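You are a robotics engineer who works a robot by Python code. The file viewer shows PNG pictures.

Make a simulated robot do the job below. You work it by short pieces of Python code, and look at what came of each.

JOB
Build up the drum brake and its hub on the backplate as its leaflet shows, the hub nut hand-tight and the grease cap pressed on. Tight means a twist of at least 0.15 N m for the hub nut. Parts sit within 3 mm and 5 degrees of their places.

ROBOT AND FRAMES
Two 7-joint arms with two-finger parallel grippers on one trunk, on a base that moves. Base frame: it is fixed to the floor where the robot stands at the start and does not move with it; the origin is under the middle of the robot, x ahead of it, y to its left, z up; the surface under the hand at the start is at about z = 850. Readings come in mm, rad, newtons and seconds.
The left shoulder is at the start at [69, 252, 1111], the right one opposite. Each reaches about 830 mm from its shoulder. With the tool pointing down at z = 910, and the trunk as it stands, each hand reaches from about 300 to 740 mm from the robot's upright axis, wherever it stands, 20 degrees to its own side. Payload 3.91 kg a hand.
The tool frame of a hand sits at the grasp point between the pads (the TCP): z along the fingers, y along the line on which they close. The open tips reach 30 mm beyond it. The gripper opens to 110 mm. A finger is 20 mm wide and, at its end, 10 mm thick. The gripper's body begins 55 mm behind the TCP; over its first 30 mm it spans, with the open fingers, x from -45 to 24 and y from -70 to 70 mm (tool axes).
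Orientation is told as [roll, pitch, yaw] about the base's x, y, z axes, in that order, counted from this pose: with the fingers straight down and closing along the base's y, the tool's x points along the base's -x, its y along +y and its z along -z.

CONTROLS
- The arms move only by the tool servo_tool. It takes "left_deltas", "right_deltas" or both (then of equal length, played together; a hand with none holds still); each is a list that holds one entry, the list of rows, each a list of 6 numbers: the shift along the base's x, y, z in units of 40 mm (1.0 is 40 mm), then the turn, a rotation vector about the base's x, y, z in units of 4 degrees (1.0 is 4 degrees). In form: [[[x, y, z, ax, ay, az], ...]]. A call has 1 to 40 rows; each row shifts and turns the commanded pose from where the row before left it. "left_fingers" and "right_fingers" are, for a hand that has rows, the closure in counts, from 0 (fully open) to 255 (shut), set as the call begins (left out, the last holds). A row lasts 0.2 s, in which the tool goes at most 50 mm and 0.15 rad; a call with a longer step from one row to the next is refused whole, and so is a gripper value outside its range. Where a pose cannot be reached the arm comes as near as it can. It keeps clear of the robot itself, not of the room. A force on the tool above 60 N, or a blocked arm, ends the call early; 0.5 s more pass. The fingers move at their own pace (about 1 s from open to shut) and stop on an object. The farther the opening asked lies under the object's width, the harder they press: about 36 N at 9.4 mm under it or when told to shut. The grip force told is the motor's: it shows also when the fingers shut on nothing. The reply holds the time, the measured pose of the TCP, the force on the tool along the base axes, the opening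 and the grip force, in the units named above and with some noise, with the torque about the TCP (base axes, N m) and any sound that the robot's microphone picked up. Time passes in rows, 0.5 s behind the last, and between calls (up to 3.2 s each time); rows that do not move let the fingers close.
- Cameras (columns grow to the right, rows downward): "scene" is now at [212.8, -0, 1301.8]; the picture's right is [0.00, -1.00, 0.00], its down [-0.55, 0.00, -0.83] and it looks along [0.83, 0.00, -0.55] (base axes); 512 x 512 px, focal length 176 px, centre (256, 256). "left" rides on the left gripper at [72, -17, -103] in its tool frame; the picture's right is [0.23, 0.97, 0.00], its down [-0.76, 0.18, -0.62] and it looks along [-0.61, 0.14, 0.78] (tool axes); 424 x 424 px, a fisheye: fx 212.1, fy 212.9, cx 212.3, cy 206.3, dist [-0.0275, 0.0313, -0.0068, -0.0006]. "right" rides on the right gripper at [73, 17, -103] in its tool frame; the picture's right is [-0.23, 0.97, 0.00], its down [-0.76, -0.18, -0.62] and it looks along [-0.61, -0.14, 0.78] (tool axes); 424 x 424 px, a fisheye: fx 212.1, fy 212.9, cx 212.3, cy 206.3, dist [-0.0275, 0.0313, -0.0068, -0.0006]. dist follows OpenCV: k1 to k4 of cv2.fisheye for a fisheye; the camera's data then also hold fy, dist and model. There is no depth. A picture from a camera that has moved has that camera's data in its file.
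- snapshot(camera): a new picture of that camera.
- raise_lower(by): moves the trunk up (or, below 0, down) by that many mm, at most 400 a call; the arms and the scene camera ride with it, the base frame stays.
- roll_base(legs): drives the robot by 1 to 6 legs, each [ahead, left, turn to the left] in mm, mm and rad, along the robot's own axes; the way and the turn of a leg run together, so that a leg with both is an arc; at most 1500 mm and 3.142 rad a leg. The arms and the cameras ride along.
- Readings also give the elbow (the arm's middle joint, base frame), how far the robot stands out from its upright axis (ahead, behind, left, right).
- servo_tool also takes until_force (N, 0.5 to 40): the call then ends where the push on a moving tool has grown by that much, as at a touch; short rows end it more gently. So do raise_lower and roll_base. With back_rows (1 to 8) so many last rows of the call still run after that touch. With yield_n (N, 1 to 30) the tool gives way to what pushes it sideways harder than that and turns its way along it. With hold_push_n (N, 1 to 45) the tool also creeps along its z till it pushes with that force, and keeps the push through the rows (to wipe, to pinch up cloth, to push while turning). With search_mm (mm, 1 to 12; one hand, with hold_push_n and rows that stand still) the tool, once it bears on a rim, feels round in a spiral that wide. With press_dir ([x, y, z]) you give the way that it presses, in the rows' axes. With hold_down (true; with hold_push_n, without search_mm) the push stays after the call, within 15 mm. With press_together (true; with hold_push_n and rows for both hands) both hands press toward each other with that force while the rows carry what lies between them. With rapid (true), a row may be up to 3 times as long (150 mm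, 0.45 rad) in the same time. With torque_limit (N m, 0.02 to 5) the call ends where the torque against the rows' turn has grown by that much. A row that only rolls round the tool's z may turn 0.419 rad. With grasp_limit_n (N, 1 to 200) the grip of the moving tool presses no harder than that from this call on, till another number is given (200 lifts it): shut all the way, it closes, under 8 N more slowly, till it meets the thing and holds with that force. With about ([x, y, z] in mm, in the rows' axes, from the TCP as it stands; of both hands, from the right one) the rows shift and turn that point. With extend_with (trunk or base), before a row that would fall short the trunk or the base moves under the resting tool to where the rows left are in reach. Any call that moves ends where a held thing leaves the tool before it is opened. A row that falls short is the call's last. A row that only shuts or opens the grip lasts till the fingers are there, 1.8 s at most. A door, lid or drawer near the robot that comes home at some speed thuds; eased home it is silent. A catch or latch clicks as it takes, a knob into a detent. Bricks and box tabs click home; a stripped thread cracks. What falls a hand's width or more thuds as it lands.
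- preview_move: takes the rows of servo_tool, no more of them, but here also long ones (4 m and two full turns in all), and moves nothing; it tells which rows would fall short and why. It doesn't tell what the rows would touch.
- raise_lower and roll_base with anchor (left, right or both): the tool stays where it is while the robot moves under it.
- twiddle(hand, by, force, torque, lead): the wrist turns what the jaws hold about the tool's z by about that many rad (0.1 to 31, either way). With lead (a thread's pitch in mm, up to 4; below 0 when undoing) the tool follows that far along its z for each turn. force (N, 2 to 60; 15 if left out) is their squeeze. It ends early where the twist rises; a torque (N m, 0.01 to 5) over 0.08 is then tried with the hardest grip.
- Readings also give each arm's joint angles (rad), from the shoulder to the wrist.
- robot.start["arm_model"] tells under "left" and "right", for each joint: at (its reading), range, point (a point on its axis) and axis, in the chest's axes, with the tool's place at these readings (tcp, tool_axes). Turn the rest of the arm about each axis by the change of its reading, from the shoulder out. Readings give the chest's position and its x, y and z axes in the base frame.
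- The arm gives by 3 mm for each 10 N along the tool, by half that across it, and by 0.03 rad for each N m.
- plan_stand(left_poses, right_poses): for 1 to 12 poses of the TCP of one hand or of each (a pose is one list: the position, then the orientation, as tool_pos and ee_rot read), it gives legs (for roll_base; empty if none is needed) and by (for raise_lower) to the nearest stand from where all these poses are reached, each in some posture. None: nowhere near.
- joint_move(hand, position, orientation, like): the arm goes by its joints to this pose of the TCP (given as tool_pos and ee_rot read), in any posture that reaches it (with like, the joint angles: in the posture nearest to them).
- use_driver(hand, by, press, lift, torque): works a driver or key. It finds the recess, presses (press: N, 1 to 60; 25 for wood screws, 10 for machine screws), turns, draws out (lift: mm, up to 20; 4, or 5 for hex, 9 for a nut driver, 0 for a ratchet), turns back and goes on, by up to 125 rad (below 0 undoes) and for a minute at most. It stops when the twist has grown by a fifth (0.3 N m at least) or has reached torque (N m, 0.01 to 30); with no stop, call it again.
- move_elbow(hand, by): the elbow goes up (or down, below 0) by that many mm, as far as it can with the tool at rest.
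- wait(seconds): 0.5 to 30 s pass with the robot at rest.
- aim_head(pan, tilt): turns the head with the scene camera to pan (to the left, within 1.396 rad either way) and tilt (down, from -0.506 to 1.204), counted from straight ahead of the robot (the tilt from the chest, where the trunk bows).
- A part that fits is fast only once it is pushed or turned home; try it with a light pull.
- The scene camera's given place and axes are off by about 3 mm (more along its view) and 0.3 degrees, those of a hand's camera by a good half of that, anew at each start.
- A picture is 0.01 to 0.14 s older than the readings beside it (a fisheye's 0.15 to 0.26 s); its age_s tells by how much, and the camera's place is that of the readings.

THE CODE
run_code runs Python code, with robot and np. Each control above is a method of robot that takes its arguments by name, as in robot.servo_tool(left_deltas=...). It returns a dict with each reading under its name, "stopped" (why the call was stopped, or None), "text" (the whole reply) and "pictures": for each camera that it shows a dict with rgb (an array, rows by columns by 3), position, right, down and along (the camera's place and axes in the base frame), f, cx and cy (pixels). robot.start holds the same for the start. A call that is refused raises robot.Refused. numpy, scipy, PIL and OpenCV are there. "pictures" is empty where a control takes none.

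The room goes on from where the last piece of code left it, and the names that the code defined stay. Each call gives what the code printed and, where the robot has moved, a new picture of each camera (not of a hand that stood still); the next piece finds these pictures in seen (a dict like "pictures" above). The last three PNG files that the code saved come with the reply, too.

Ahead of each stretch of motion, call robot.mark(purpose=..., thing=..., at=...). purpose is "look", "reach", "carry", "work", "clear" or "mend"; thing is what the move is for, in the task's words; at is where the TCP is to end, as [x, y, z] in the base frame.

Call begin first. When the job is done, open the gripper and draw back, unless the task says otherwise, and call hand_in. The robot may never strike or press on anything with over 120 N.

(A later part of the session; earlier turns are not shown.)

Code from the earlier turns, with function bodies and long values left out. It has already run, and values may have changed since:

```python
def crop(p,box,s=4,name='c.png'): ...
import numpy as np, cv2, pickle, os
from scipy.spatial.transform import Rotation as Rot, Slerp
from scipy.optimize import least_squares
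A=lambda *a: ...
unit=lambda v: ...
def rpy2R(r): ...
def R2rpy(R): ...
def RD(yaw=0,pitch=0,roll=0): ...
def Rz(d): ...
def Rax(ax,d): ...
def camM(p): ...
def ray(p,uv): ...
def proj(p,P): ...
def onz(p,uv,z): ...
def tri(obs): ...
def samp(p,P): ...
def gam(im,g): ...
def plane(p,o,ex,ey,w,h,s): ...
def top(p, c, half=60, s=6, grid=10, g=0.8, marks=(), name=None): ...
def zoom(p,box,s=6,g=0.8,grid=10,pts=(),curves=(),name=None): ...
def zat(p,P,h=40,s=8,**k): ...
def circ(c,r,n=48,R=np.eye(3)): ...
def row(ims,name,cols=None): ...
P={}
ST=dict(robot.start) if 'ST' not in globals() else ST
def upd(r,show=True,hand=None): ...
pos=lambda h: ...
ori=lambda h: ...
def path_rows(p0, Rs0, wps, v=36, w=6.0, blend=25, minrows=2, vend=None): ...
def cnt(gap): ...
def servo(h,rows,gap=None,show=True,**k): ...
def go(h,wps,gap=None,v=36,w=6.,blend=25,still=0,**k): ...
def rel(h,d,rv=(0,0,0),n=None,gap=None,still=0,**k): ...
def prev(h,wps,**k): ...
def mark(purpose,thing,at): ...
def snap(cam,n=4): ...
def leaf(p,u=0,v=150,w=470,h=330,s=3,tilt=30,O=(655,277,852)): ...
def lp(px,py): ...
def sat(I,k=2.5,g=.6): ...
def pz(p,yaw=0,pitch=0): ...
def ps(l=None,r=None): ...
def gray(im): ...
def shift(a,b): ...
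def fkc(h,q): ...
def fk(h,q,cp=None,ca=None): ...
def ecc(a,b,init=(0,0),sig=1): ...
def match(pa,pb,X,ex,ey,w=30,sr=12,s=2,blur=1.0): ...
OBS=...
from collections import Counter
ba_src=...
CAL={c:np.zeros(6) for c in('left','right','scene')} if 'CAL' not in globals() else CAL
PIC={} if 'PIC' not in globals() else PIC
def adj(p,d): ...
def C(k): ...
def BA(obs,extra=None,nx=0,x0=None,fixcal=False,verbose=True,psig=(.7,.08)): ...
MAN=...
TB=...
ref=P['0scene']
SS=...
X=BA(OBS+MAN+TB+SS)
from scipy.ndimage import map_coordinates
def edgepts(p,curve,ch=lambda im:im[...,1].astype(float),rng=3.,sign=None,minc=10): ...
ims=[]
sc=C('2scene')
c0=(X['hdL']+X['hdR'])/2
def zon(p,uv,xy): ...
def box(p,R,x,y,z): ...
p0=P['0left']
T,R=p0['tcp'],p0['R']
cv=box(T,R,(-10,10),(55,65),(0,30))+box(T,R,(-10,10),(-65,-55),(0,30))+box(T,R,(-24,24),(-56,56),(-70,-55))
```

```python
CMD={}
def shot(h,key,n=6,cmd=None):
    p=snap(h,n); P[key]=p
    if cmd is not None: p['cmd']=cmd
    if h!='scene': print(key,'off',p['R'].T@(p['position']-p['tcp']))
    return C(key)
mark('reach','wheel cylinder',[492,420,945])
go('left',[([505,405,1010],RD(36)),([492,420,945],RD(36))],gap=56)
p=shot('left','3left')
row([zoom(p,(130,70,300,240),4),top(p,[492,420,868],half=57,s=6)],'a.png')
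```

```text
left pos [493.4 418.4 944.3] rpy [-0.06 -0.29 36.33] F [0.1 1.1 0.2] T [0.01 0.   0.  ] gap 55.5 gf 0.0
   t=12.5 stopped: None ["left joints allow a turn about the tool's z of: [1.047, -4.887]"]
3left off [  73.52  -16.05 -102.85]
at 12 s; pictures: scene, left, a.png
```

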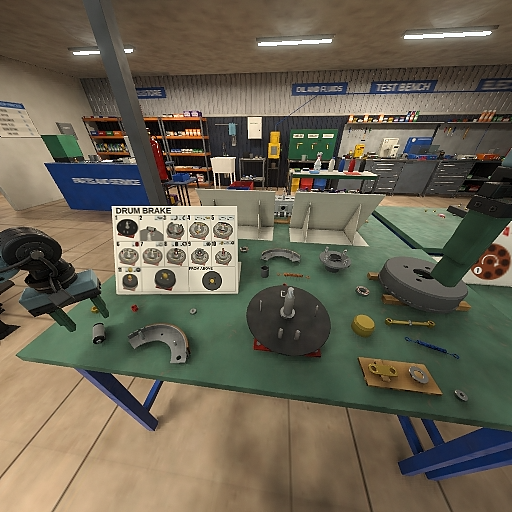

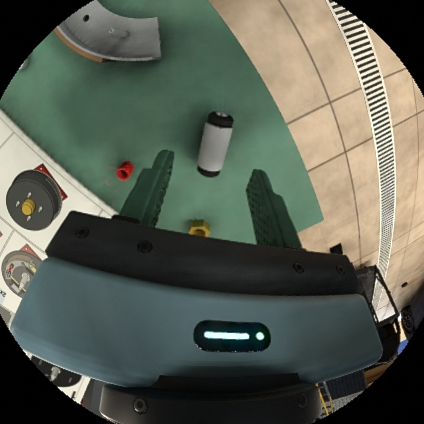

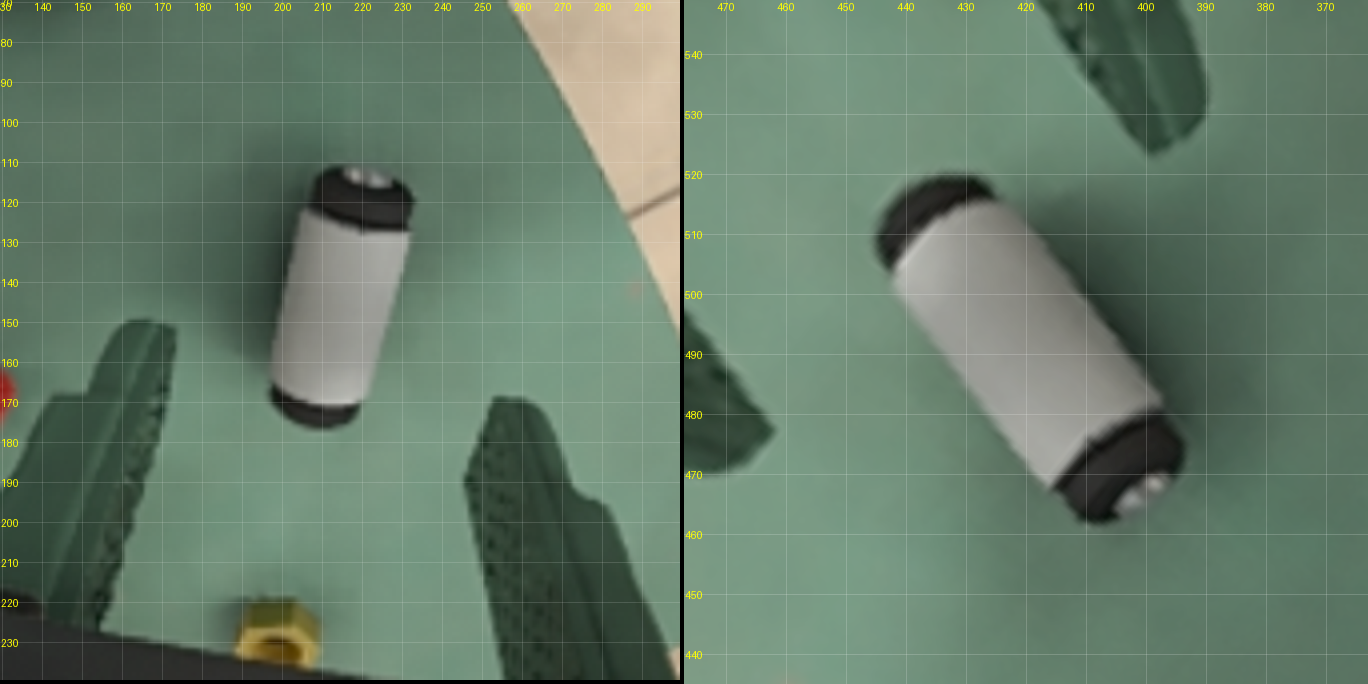

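```python
shot('scene','3scene'); P['3scene']['cx']=P['3scene']['cy']=255.5
def cylw(c,yaw,r=12,L=22,rb=11.3,Lb=29,rp=5,Lp=32):
    Rm=Rz(yaw)@Rax([0,1,0],90); a=Rz(yaw)[:,0]; c=A(c)
    return [circ(c+a*s*l,rr,R=Rm) for s in(-1,1) for l,rr in((L,r),)]+[circ(c-a*Lp,rp,R=Rm),circ(c-a*Lb,rb,R=Rm),circ(c+a*Lb,rb,R=Rm)]
c=[489.5,418.5,869]
cv=cylw(c,36)
row([zat(C('3left'),c,42,8,curves=cv),zat(C('0left'),c,16,21,curves=cv),zat(C('0scene'),c,16,21,curves=cv)],'a.png')
zoom(C('3left'),(45,0,175,75),9,name='b.png')
```

```text
at 12 s; pictures: b.png
```

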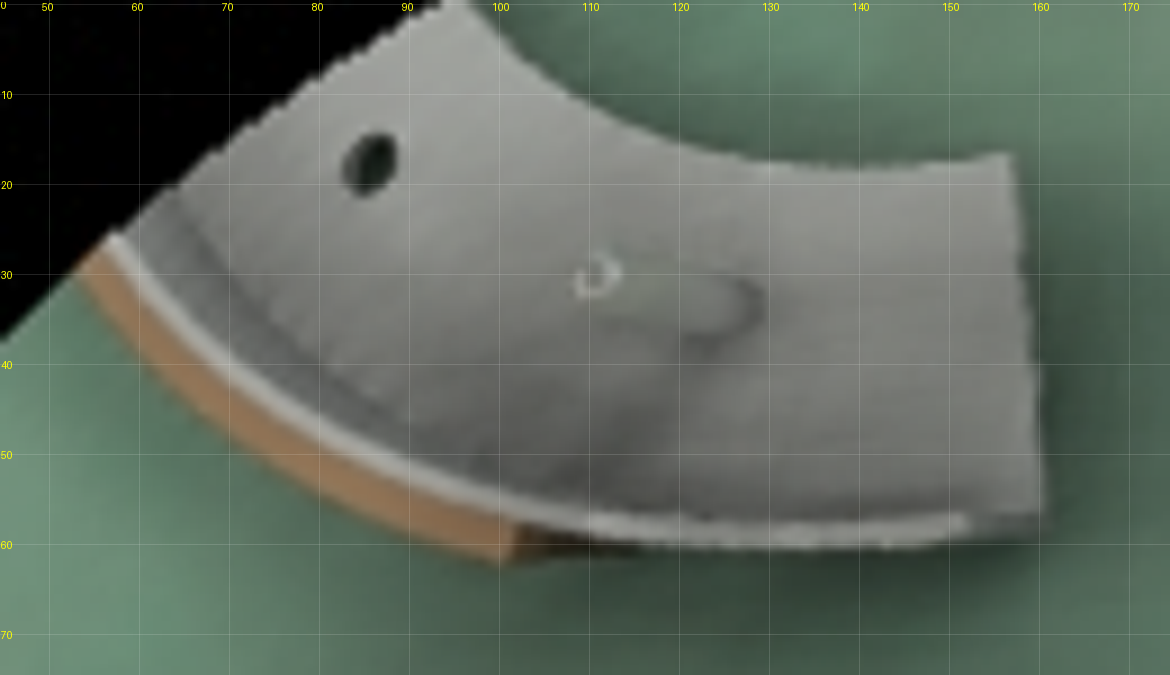

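```python
row([zat(C('3left'),c,42,7,curves=cv),zat(C('0left'),c,16,18,curves=cv),zat(C('0scene'),c,16,18,curves=cv)],'d.png')
print(os.listdir('.'))
```

```text
['now.json', '.link', '.new', 'a.png', '.mark', 'c.png', '.shown', 'd.png', 'lib.py', 'lib2.py', 'printed.txt', 'ba.py', 'pics', 'b.png']
at 12 s; pictures: d.png
```

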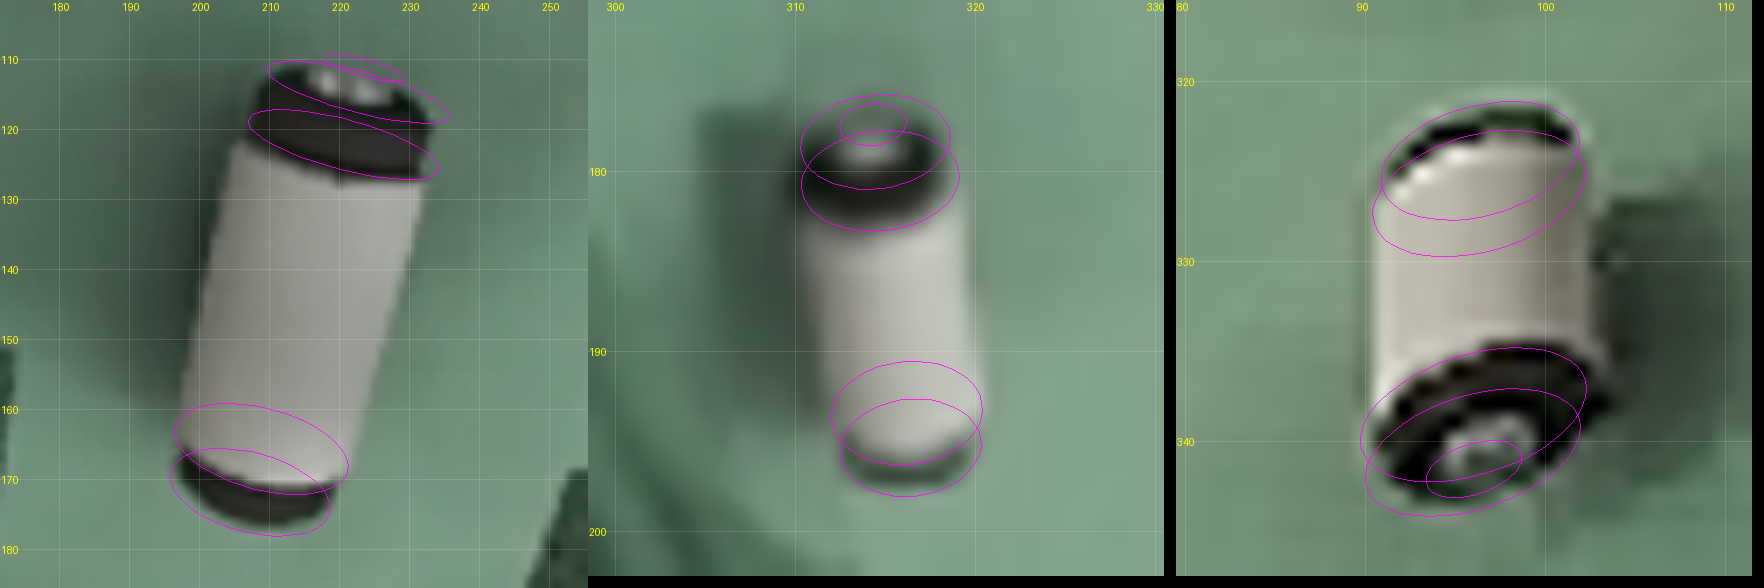

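```python
_n=[0]
def fn():
    _n[0]+=1; return 'v%03d.png'%_n[0]
def show(ims,cols=None): row(ims if isinstance(ims,list) else [ims],fn(),cols)
mark('reach','wheel cylinder',[490.3,417.8,891])
go('left',[([490.3,417.8,891],RD(37.8))],v=20)
p=shot('left','4left')
rel('left',[0,0,0],n=1,gap=0)
p=shot('left','5left')
show([zoom(C('4left'),(150,120,290,250),5),zoom(p,(150,120,290,250),5,curves=cylw(p['tcp']+p['R']@A(0,0,22),37.8,L=21.3))])
```

```text
left pos [489.5 418.  891. ] rpy [ 0.29  0.17 37.59] F [-0.4 -0.2  0.3] T [-0.01  0.02  0.01] gap 55.5 gf 0.1
   t=13.8 stopped: None ["left joints allow a turn about the tool's z of: [1.047, -4.887]"]
4left off [  73.89  -14.9  -103.55]
left pos [489.5 418.  891.1] rpy [ 0.29  0.17 37.59] F [0.1 0.9 0.6] T [ 0.    0.   -0.02] gap 23.0 gf 36.7
   t=14.6 stopped: None ["left joints allow a turn about the tool's z of: [1.047, -4.887]"]
5left off [  73.95  -14.98 -103.45]
at 15 s; pictures: scene, left, v001.png
```

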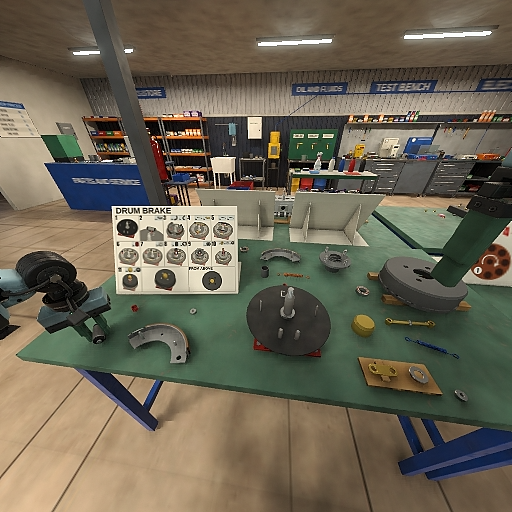

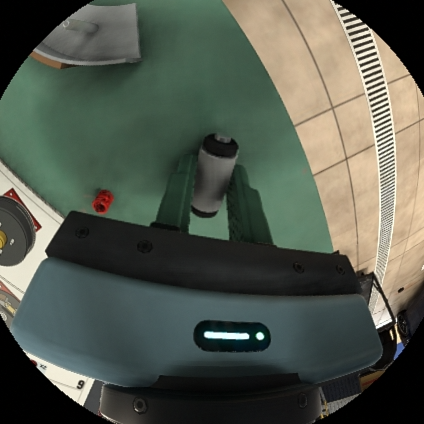

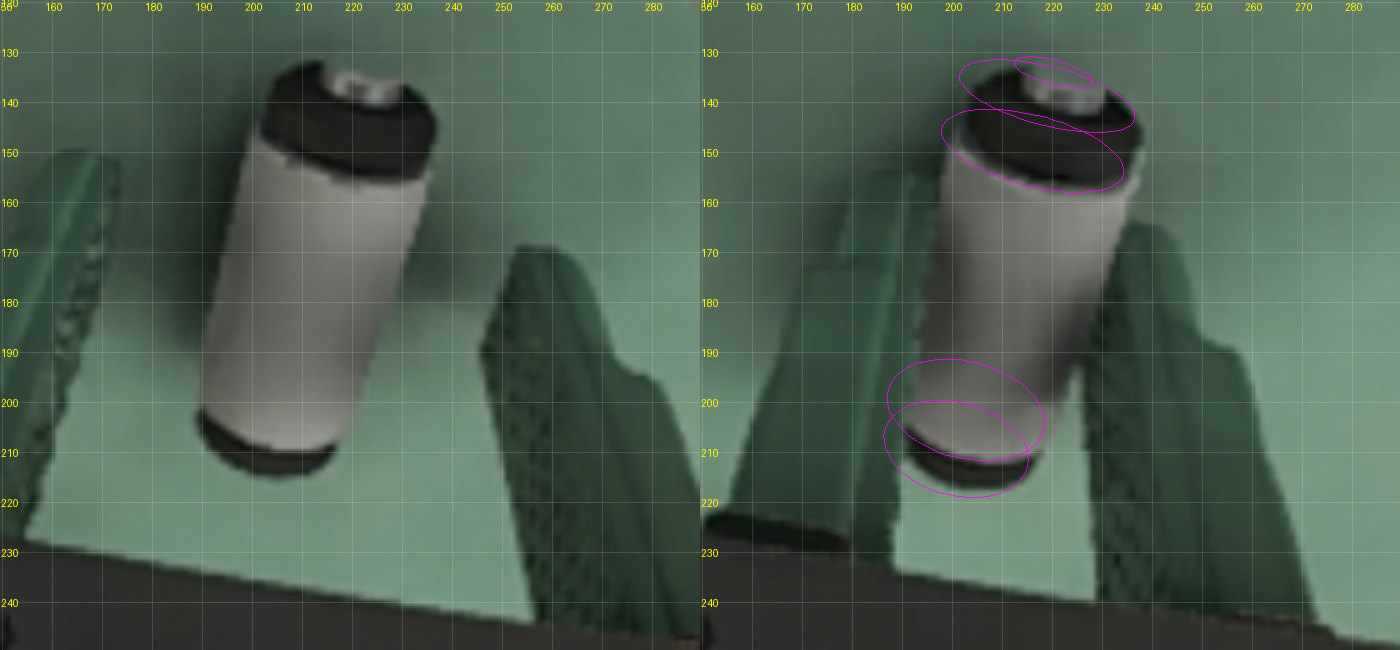

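```python
def nomcam(h):
    ks=[k for k,p in P.items() if p['cam']==h]
    off=np.mean([P[k]['R'].T@(P[k]['position']-P[k]['tcp']) for k in ks],0)
    Rm=Rot.from_matrix([camM(P[k])@P[k]['R'] for k in ks]).mean().as_matrix()
    q=dict(P[ks[0]]); q['position']=off; q['right'],q['down'],q['along']=Rm; return adj(q,CAL[h])
TC={h:nomcam(h) for h in('left','right')}
print(TC['left']['position'],TC['right']['position'])
def T_(k):
    p=P[k] if isinstance(k,str) else k
    q=dict(TC[p['cam']]); q['rgb']=p['rgb']; return q
def fing(g): return [np.array([[10,s*g/2,-20],[10,s*g/2,30],[-10,s*g/2,30],[-10,s*g/2,-20]]) for s in(-1,1)]
ims=[]
for k,g in(('0left',109.9),('4left',55.5),('0right',110.2)):
    for s in(-1,1): ims.append(zat(T_(k),[0,s*g/2,28],20,11,g=.6,curves=fing(g),grid=5))
show(ims[0::2]+ims[1::2],3)
```

```text
[  73.34  -15.67 -103.52] [  72.97   18.28 -104.09]
at 15 s; pictures: v002.png
```

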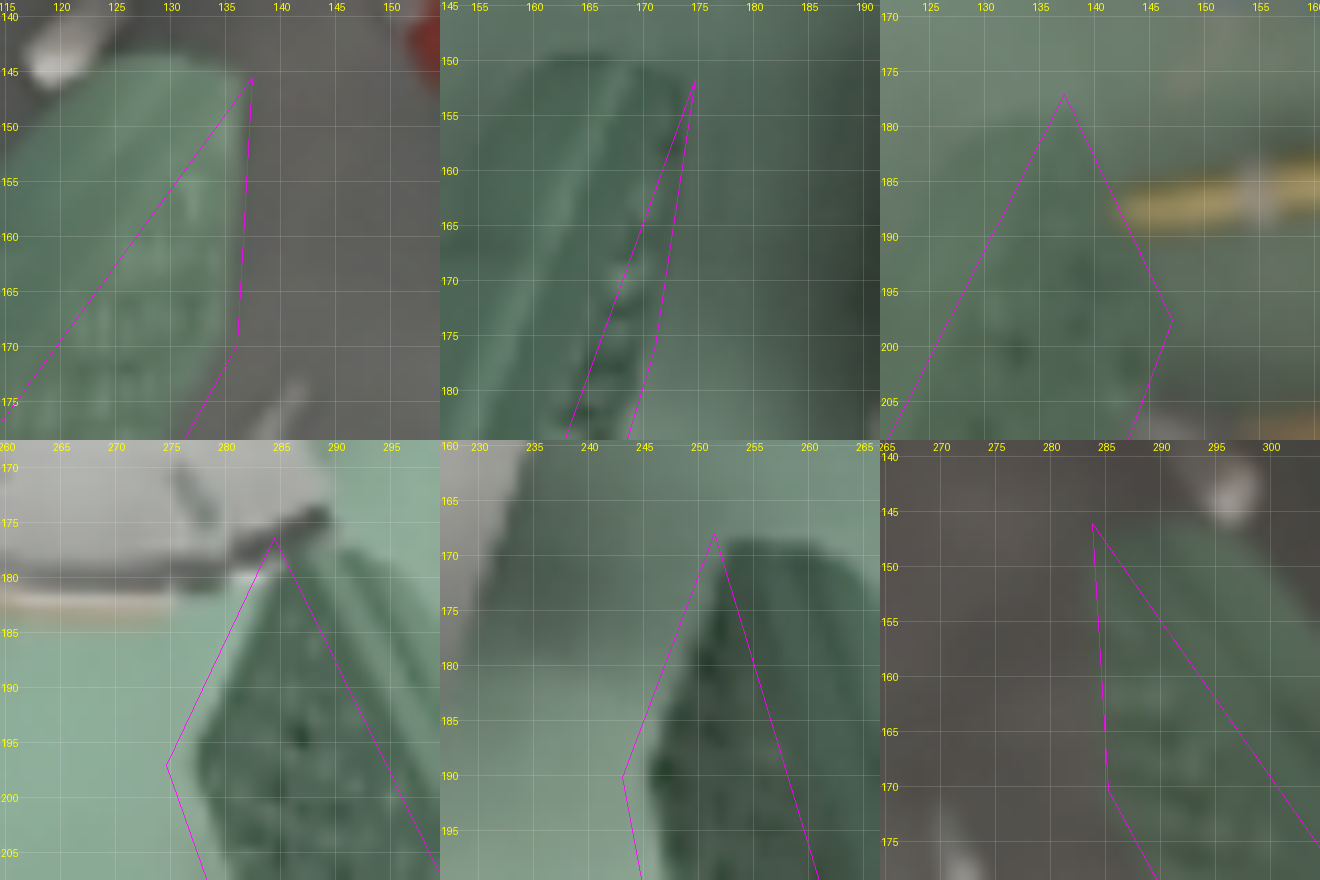

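```python
TC['left']['position']=TC['left']['position']+A(0,-.3,0)
mark('carry','wheel cylinder',[603,-30,1030])
go('left',[([488,410,960],None),([470,250,1020],RD(60)),([463,55,1030],RD(83))])
upd(robot.roll_base(legs=[[140,-85,0]])); print(ST['robot x, y, heading'],ST['stands out'])
p=shot('left','6left'); shot('scene','6scene'); P['6scene']['cx']=P['6scene']['cy']=255.5; shot('right','6right')
show([zoom(p,(110,0,330,220),4)])
```

```text
left pos [ 463.4   54.2 1029.1] rpy [ 0.    0.   83.25] F [-0.1  0.1 -2.7] T [ 0.01 -0.01  0.02] gap 23.0 gf 36.0
   t=18.0 stopped: None ["left joints allow a turn about the tool's z of: [2.618, -3.316]"]
left pos [ 602.6  -29.2 1030.6] rpy [ 0.06  0.   83.14] F [-0.8 -0.6 -2.2] T [-0.01  0.01 -0.02] gap 23.0 gf 35.5
right pos [ 488.8 -340.1 1210.9] rpy [ 0.   -0.06 -0.11] F [-0.2 -0.2  0.8] T [-0.02  0.01  0.03] gap 110.2 gf 0.0
   t=20.0 stopped: None []
[138.2, -82.5, -0.006] [521.0, 299.0, 410.0, 546.0]
6left off [  73.88  -17.05 -102.02]
6right off [  73.23   16.45 -102.77]
at 20 s; pictures: scene, right, left, v003.png
```

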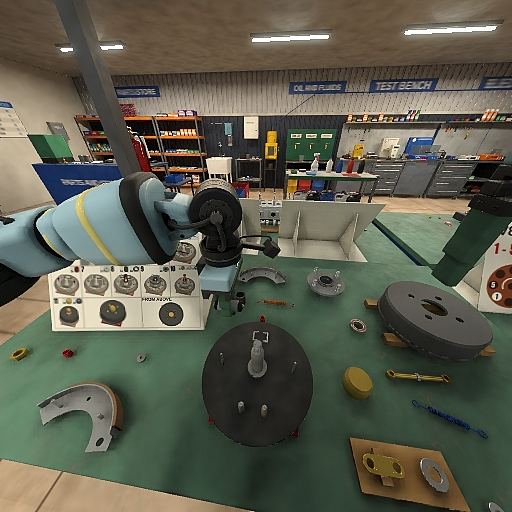

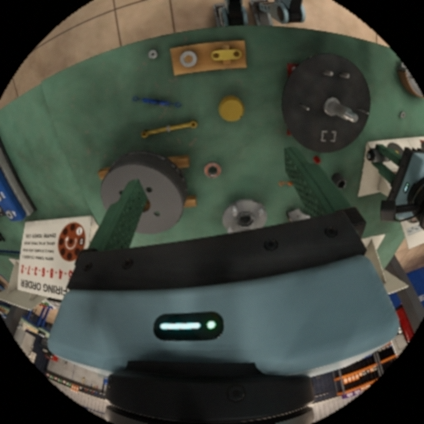

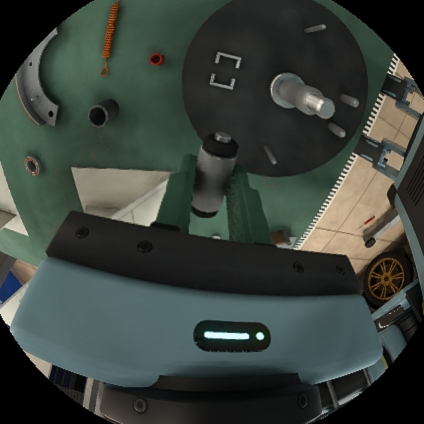

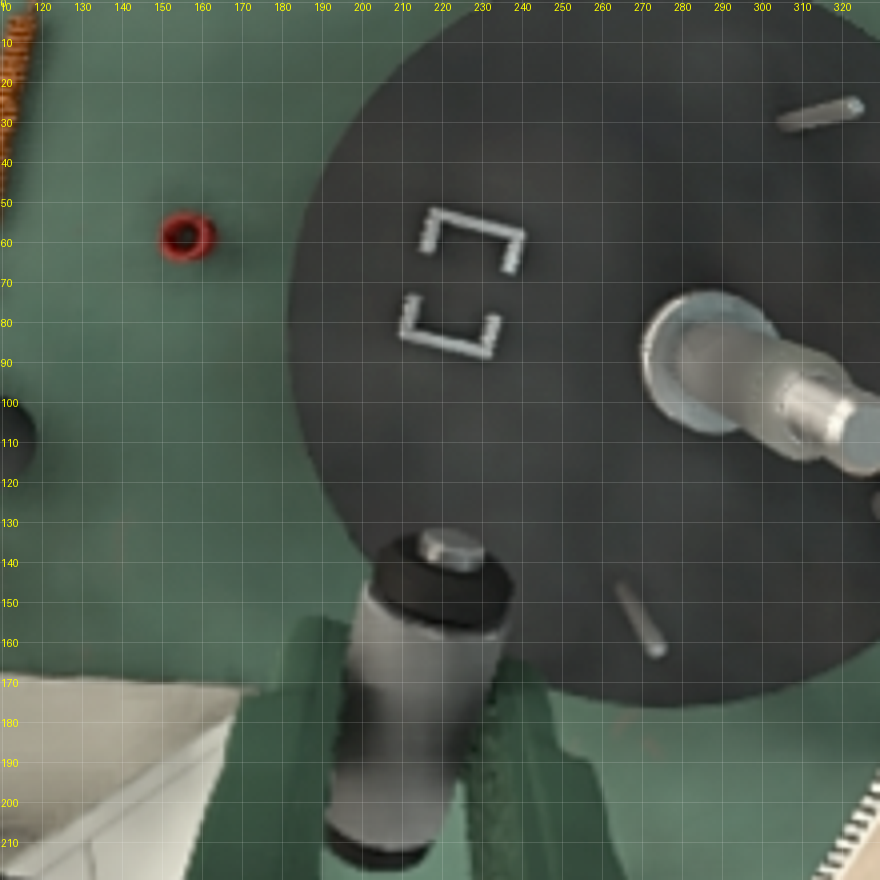

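```python
show(zoom(C('6left'),(200,15,370,175),8,g=.7))
show(zoom(C('6scene'),(210,315,305,425),11,g=.7))
show(zoom(C('6right'),(285,55,375,170),10,g=.7))
```

```text
at 20 s; pictures: v004.png, v005.png, v006.png
```

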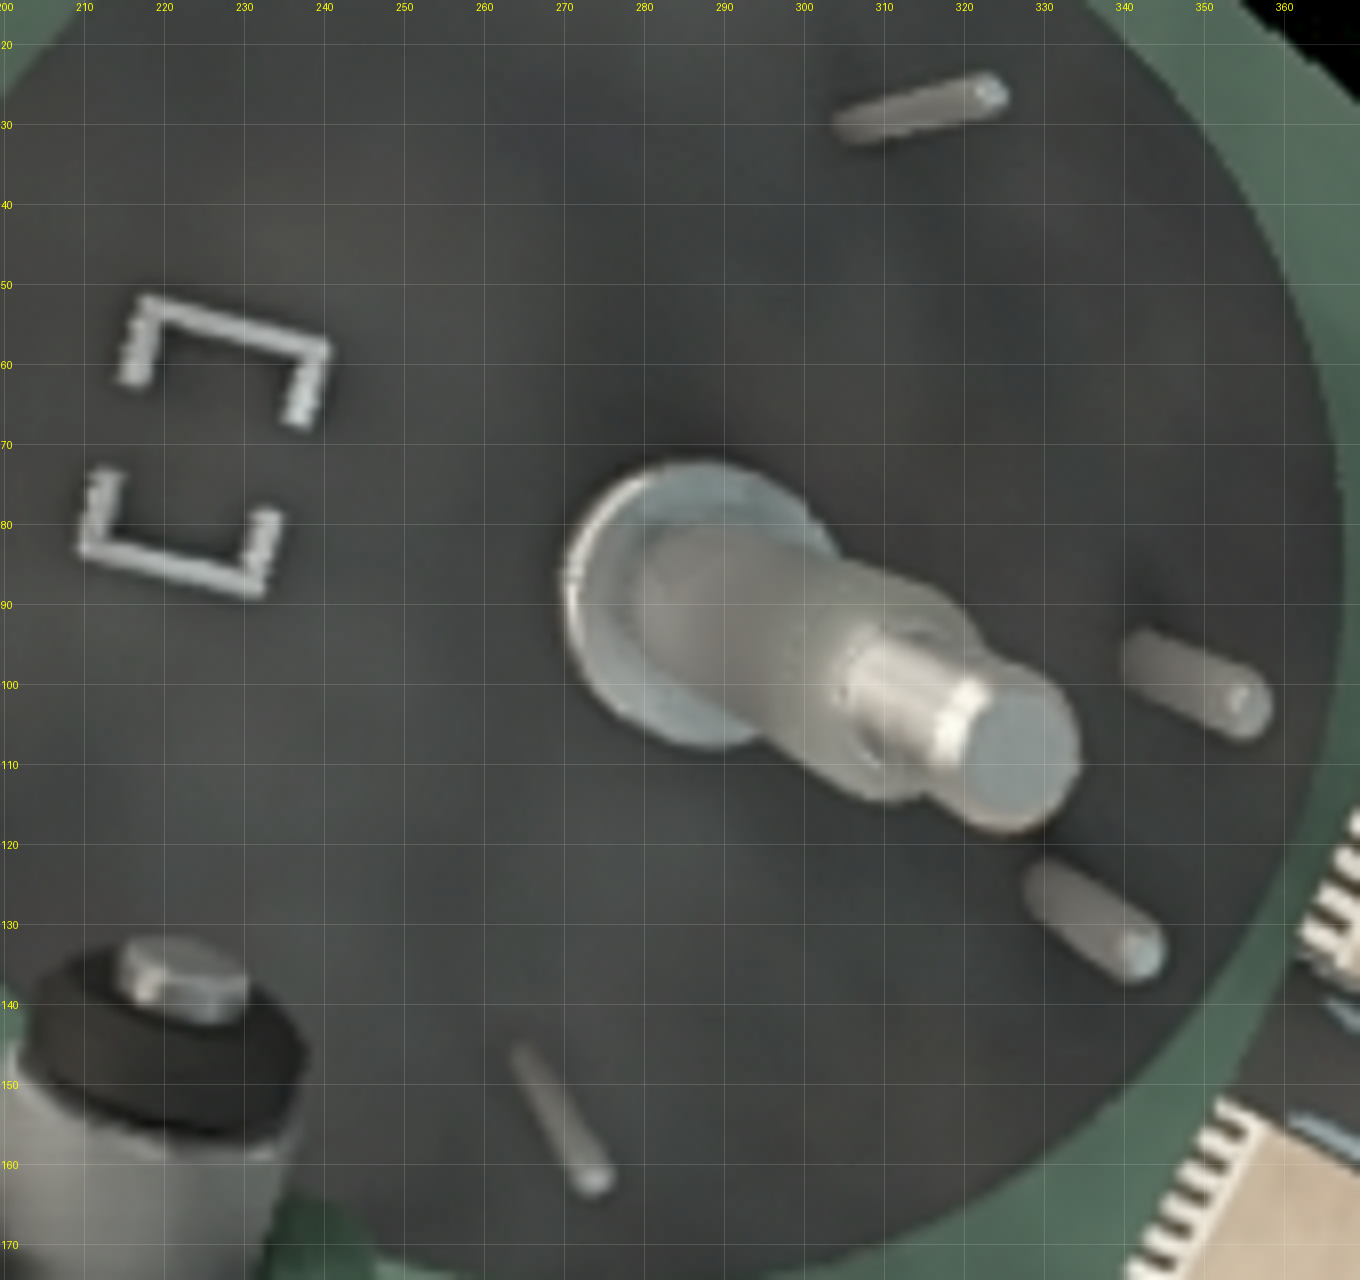

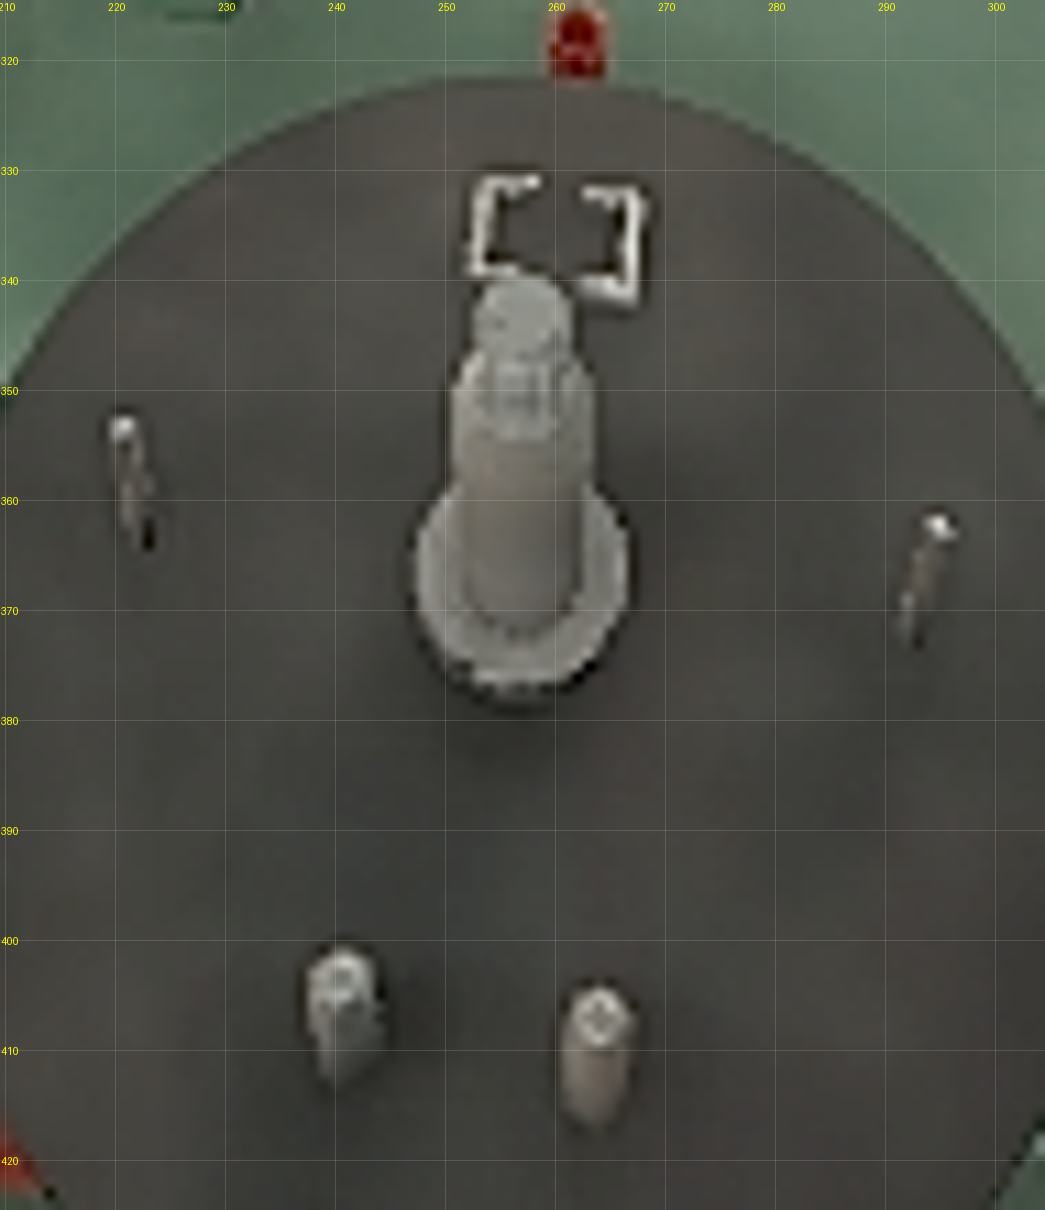

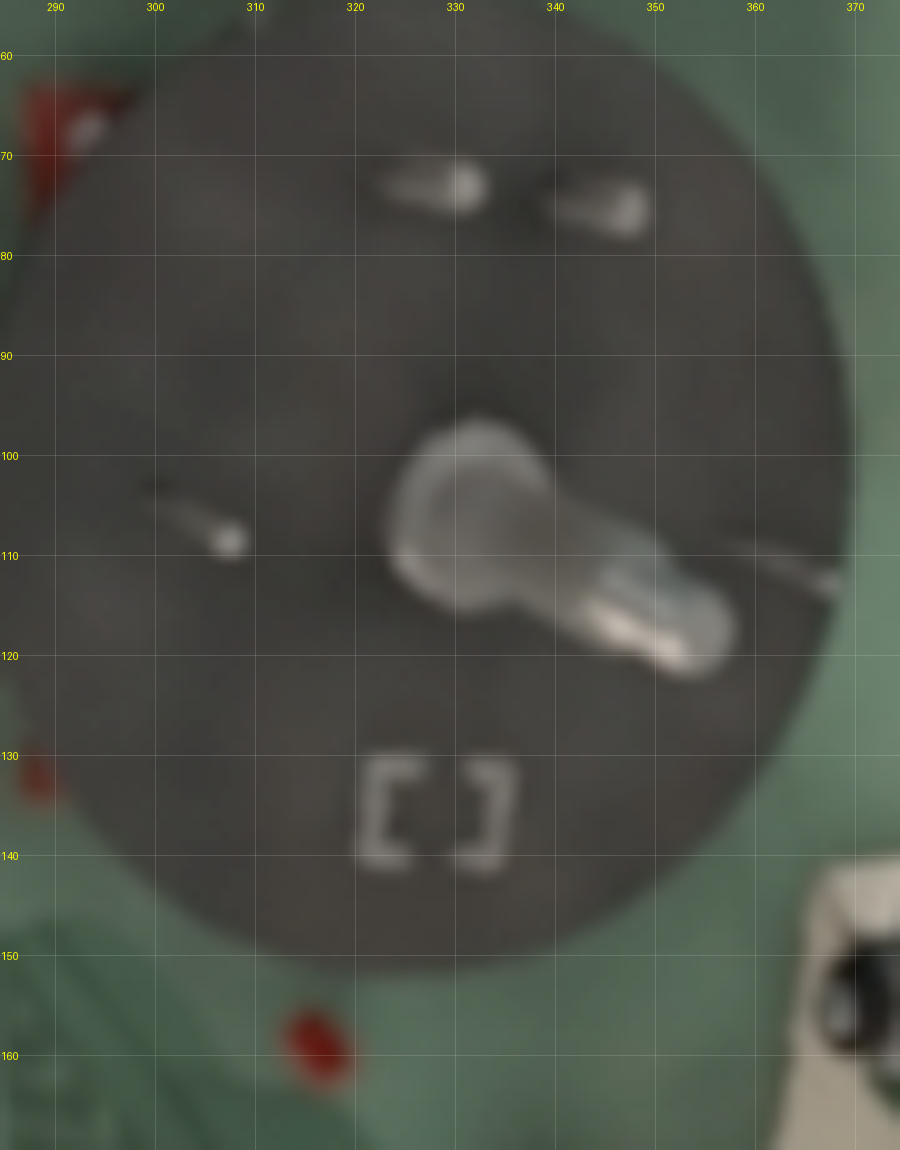

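```python
def add(k,sg=.35,**kw):
    global MAN
    MAN=[o for o in MAN if not(o[0]==k and o[1] in kw)]+[(k,n,uv,sg) for n,uv in kw.items()]
add('6left',hdR=(323.3,26.2),hdL=(273.7,161.8),ancR=(355.3,102.6),ancL=(342.2,133.5),sp=(327,108.3),sFR=(218.6,52.9),sNR=(239.4,58.2),sFL=(210.8,82.7),sNL=(231.2,87.9))
add('6scene',hdL=(220.8,353.3),hdR=(294.8,362.2),ancL=(240.6,403.3),ancR=(264,406.8),sp=(257.1,343.2),sFL=(253.8,331.1),sFR=(267.1,332.1),sNL=(253,339),sNR=(266.5,341))
add('6right',.45,hdR=(307.4,108.6),hdL=(367.5,113),ancR=(331.3,73.2),ancL=(347.6,75.5),sp=(355,117.6),sNR=(322.2,130.9),sNL=(335,131.6),sFR=(321.3,140.2),sFL=(333.7,140.6))
add('2scene',.45,sp=(290.5,287.8),sFL=(281,290),sNL=(280.8,295))
# leaflet plane from the adjustment, then more matches
LX=np.array([X[n] for n in X if n.startswith('lf')]); lc=LX.mean(0); ln=np.linalg.svd(LX-lc)[2][2]; ln*=np.sign(ln[2]); print(lc,ln)
lev=unit(A(0,0,1)-ln[2]*ln); leu=np.cross(lev,ln)
def leafmatch(k,bl=1.4,sg=.3,th=.94):
    global OBS
    OBS=[o for o in OBS if o[0]!=k]; n=0; a=C('1left'); b=C(k)
    for nm in [n for n in X if n.startswith('lf')]:
        uv0=[o[2] for o in OBS if o[0]=='1left' and o[1]==nm][0]; d=ray(a,uv0); Xp=a['position']+d*((lc-a['position'])@ln)/(d@ln)
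        cc,uv=match(a,b,Xp,leu,-lev,30,8,2,bl)
        if cc>th and np.linalg.norm(uv-proj(b,Xp))<4: OBS.append((k,nm,uv,sg)); n+=1
    print(k,n)
for k in('6scene','3scene','3left','4left','0left','6right'): leafmatch(k,2 if k=='6right' else 1.4,.45)
OBS=[o for o in OBS if o[0]!='0right']
def fuse():
    for h in('left','right'):
        ks=[k for k,p in P.items() if p['cam']==h]
        for k in ks: P[k].setdefault('raw',(P[k]['position'].copy(),camM(P[k])))
        off=np.mean([P[k]['R'].T@(P[k]['raw'][0]-P[k]['tcp']) for k in ks],0); Rm=Rot.from_matrix([P[k]['raw'][1]@P[k]['R'] for k in ks]).mean().as_matrix()
        OFF[h]=(off,Rm)
        for k in ks:
            p=P[k]; p['position']=(p['raw'][0]+p['tcp']+p['R']@off)/2
            p['right'],p['down'],p['along']=Rot.from_matrix([p['raw'][1],Rm@p['R'].T]).mean().as_matrix()
OFF={}; fuse(); print(OFF['left'][0],OFF['right'][0])
add('3left',.4,shoeh=(85.5,17.7))
X=BA(OBS+MAN+TB+SS)
for n in X:
    if not n.startswith('lf'): print(n,X[n])
```

```text
[721.62 278.57 985.51] [-0.87 -0.    0.49]
6scene 36
3scene 50
3left 5
4left 1
0left 2
6right 0
[  73.83  -16.4  -102.95] [  72.36   17.13 -102.42]
left [ 0.85  0.31 -0.53 -0.11 -0.07 -0.15] +- [0.79 1.01 0.74 0.12 0.09 0.09]
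right [ 1.49 -0.91 -2.28  0.07  0.08  0.18] +- [1.35 1.25 1.34 0.15 0.13 0.12]
scene [ 2.59  3.46  0.55 -0.15  0.2  -0.03] +- [1.15 1.41 1.12 0.15 0.1  0.09]
0left [-0.15  0.73  0.32 -0.07  0.   -0.03] n 11 med 0.14 max 0.88
0right [ 0.21  0.17 -0.16 -0.01 -0.01  0.06] n 10 med 0.23 max 0.62
0scene [-0.08 -0.1   0.13  0.02 -0.01  0.01] n 11 med 0.17 max 0.63
1left [-0.51 -0.51 -0.29  0.02 -0.01 -0.03] n 60 med 0.02 max 0.16
1scene [ 0.19  0.04 -0.17 -0.01 -0.01 -0.03] n 48 med 0.06 max 0.39
2left [ 0.24  0.23  0.19  0.   -0.    0.01] n 44 med 0.03 max 0.12
2scene [ 0.25  0.03 -0.04 -0.    0.02 -0.  ] n 9 med 0.12 max 0.42
3left [ 1.   -0.51 -0.02  0.    0.02  0.05] n 6 med 0.21 max 0.59
3scene [-0.01  0.1  -0.03 -0.01 -0.   -0.  ] n 50 med 0.06 max 0.17
4left [-0.09  0.57 -0.14 -0.02 -0.01 -0.02] n 1 med 0.29 max 0.29
6left [-0.36 -0.47 -0.13  0.04 -0.01 -0.01] n 9 med 0.15 max 0.23
6right [ 0.02 -0.31 -0.18  0.03  0.02 -0.02] n 9 med 0.20 max 0.38
6scene [-0.22  0.12  0.12 -0.01  0.01  0.02] n 45 med 0.07 max 0.44
ancL [459.6  -62.96 929.85]
ancR [ 455.   -102.5   929.83]
anch [ 396.22 -294.21  869.69]
cupR [ 353.67 -432.71  860.72]
hdL [536.96 -18.36 941.3 ]
hdR [ 519.02 -164.34  941.93]
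redL [454.51   2.78 852.19]
redR [ 432.9  -163.75  858.51]
sFL [609.79 -84.66 905.06]
sFR [ 605.63 -117.66  905.97]
sNL [588.27 -81.87 905.77]
sNR [ 584.17 -115.04  904.25]
shoeh [485.93 247.07 864.25]
shoeh2 [425.14 179.96 868.11]
sp [527.24 -91.53 994.4 ]
wash [ 386.41 -364.88  868.48]
at 20 s; pictures: none, as the robot has not moved
```

```python
def mkTC():
    for h in('left','right'):
        q=dict(P['0'+h]); q['position']=OFF[h][0].copy(); q['right'],q['down'],q['along']=OFF[h][1]; TC[h]=adj(q,CAL[h]); TC[h]['position']=TC[h]['position']+TFIX[h]
TFIX={'left':np.zeros(3),'right':np.zeros(3)}; mkTC(); print(TC['left']['position'],TC['right']['position'])
lum=lambda im:im.astype(float).mean(2)
grn=lambda im:im[...,1].astype(float)-im[...,0]
def efit(model,x0,iters=(3,2,1.5),minc=4,prior=None,view=None):
    # model(x)-> list of (picture, Nx3 curve, channel, sign[, weight]); sign: +1 channel grows along the curve's right-hand normal in the picture, 0 any
    x=A(x0).copy(); cache={}
    for rng in iters:
        E=[]
        for it in model(x):
            p,cv,ch,sg=it[:4]; uv=proj(p,cv); t=np.gradient(uv,axis=0); nr=np.c_[t[:,1],-t[:,0]]; nr/=np.linalg.norm(nr,axis=1)[:,None]+1e-9
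            key=(id(p['rgb']),id(ch))
            if key not in cache: cache[key]=(cv2.GaussianBlur(ch(p['rgb']),(0,0),.6),ch)
            G=cache[key][0]; s=np.arange(-rng,rng+.01,.05)
            pr=map_coordinates(G,[uv[:,1,None]+s*nr[:,1,None],uv[:,0,None]+s*nr[:,0,None]],order=3,mode='nearest'); g=np.gradient(pr,.05,axis=1)
            if sg==0: sg=np.sign(g.sum(1)).sum(); sg=1 if sg>=0 else -1
            g=g*sg; i=g.argmax(1); ok=(g.max(1)>minc)&(i>0)&(i<len(s)-1)
            E.append((uv+s[i][:,None]*nr,nr,ok))
        def f(x):
            r=[(((proj(it[0],it[1])-e)*nr).sum(1))[ok]*(it[4] if len(it)>4 else 1) for it,(e,nr,ok) in zip(model(x),E)]
            if prior is not None: r.append((x-A(x0))/A(prior)*.3)
            return np.concatenate(r)
        s_=least_squares(f,x,loss='soft_l1',f_scale=.3); x=s_.x
    print('fit',x,'rms %.2f'%np.sqrt(np.mean(s_.fun**2)),'n',[int(e[2].sum()) for e in E])
    return x
def arc(c,r,a0,a1,n=16,R=np.eye(3)):
    t=np.radians(np.linspace(a0,a1,n)); return A(c)+(np.c_[r*np.cos(t),r*np.sin(t),0*t])@R.T
def sil(p,a,b,r,n=10,f=(0.05,.95)):
    a,b=A(a),A(b); ax=unit(b-a); v=p['position']-a; v=v-(v@ax)*ax; d=np.linalg.norm(v); v=v/d; w=np.cross(ax,v); cs=r/d; sn=np.sqrt(1-cs**2)
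    return [a+np.linspace(*f,n)[:,None]*(b-a)+r*(cs*v+s*sn*w) for s in(1,-1)]
def cylm(p,c,ax,up,r,L,sides=True):
    Rm=np.array([up,np.cross(ax,up),ax]).T
    o=[(p,arc(c+s*L*ax,r,-55,55,14,Rm),lum,0) for s in(-1,1)]
    if sides: o+=[(p,cv,grn,0) for cv in sil(p,c-L*ax,c+L*ax,r)]
    return o
p3,p4=C('3left'),C('4left')
m=lambda x:sum([cylm(p,x[:3],Rz(x[3])[:,0],A(0,0,1),x[4],x[5]) for p in(p3,p4)],[])
xc=efit(m,[490.3,417.8,869,37.8,12,21.3])
pt=T_('6left')
m2=lambda x:cylm(pt,A(x[0],x[1],x[2]),Rax([0,1,0],x[3])[:,0],A(0,0,-1),xc[4],xc[5],False)+[(pt,cv,grn,0) for cv in sil(pt,A(x[0]-21,x[1],x[2]),A(x[0]-14,x[1],x[2]),xc[4],5)]
print(P['4left']['R'].T@(xc[:3]-P['4left']['tcp']))
xh=efit(m2,[0,0,22,0],prior=[5,1,1,1])
show([zat(p4,xc[:3],50,6,curves=[i[1] for i in m(xc)[4:]]),zat(pt,[0,0,22],50,6,curves=[i[1] for i in m2(xh)]+fing(25))])
```

```text
[  74.11  -15.6  -103.56] [  74.1    19.06 -103.64]
fit [484.17 412.77 885.16  36.48  10.4   19.09] rms 0.66 n [14, 14, 2, 9, 1, 14, 2, 7]
[ 7.4  -0.92  5.86]
fit [ 5.57  0.21 13.94 -5.08] rms 0.63 n [14, 14, 5, 5]
at 20 s; pictures: v007.png
```

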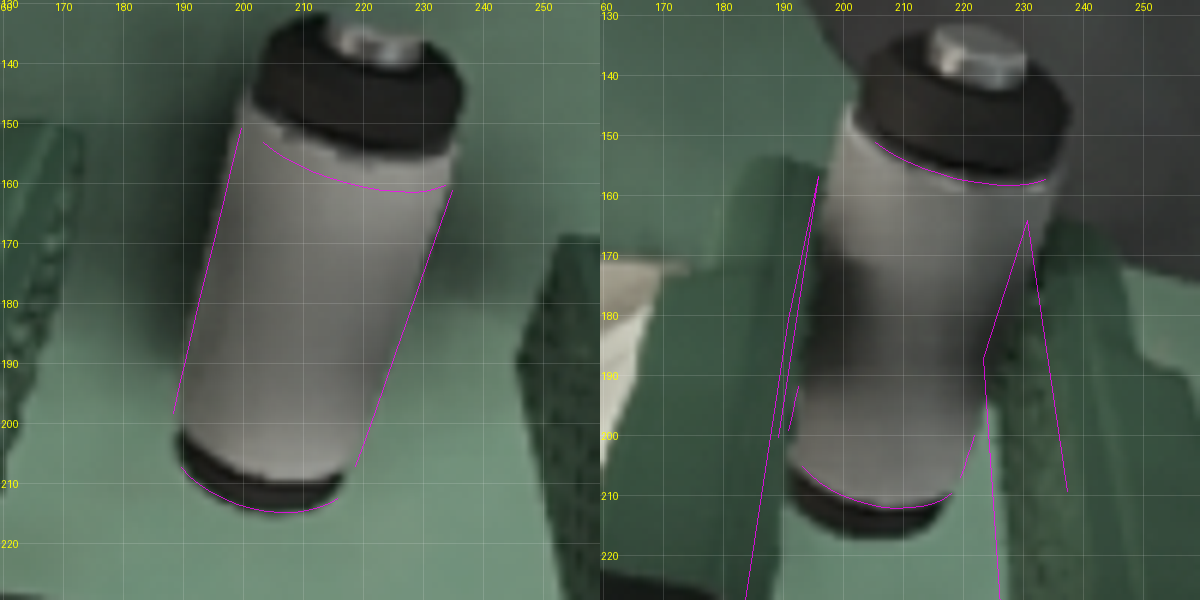

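```python
def tcp_of(k):
    p=C(k); t=TC[p['cam']]; R=camM(p).T@camM(t); return p['position']-R@t['position'],R
T6,R6=tcp_of('6left'); print(T6,np.degrees(R2rpy(R6)))
def cylT(x,z,r=12.3,L=21.5):
    Rm=Rax([0,1,0],90); c=A(x,0,z); a=A(1,0,0)
    return [circ(c+a*s*L,r,R=Rm) for s in(-1,1)]+[circ(c+a*30.5,5.3,R=Rm)]+box(c+A(0,0,15.5),np.eye(3),(-15,15),(-9,9),(-3.5,3.5))
cvT=cylT(-.5,21); W=lambda cv,T,R:[c@R.T+T for c in cv]
cc=T6+R6@A(0,0,22)
show([zat(pt,[0,0,22],50,6,curves=cvT[:3]),zat(C('6scene'),cc,25,12,g=.6,curves=W(cvT[:3]+fing(25),T6,R6)),zat(C('6right'),cc,20,15,g=.6,curves=W(cvT[:3],T6,R6))])
show([zat(C('6scene'),cc,25,12,g=.6),zat(C('6right'),cc,20,15,g=.6)])
```

```text
[ 603.45  -29.8  1029.84] [ 0.01  0.07 83.08]
at 20 s; pictures: v008.png, v009.png
```

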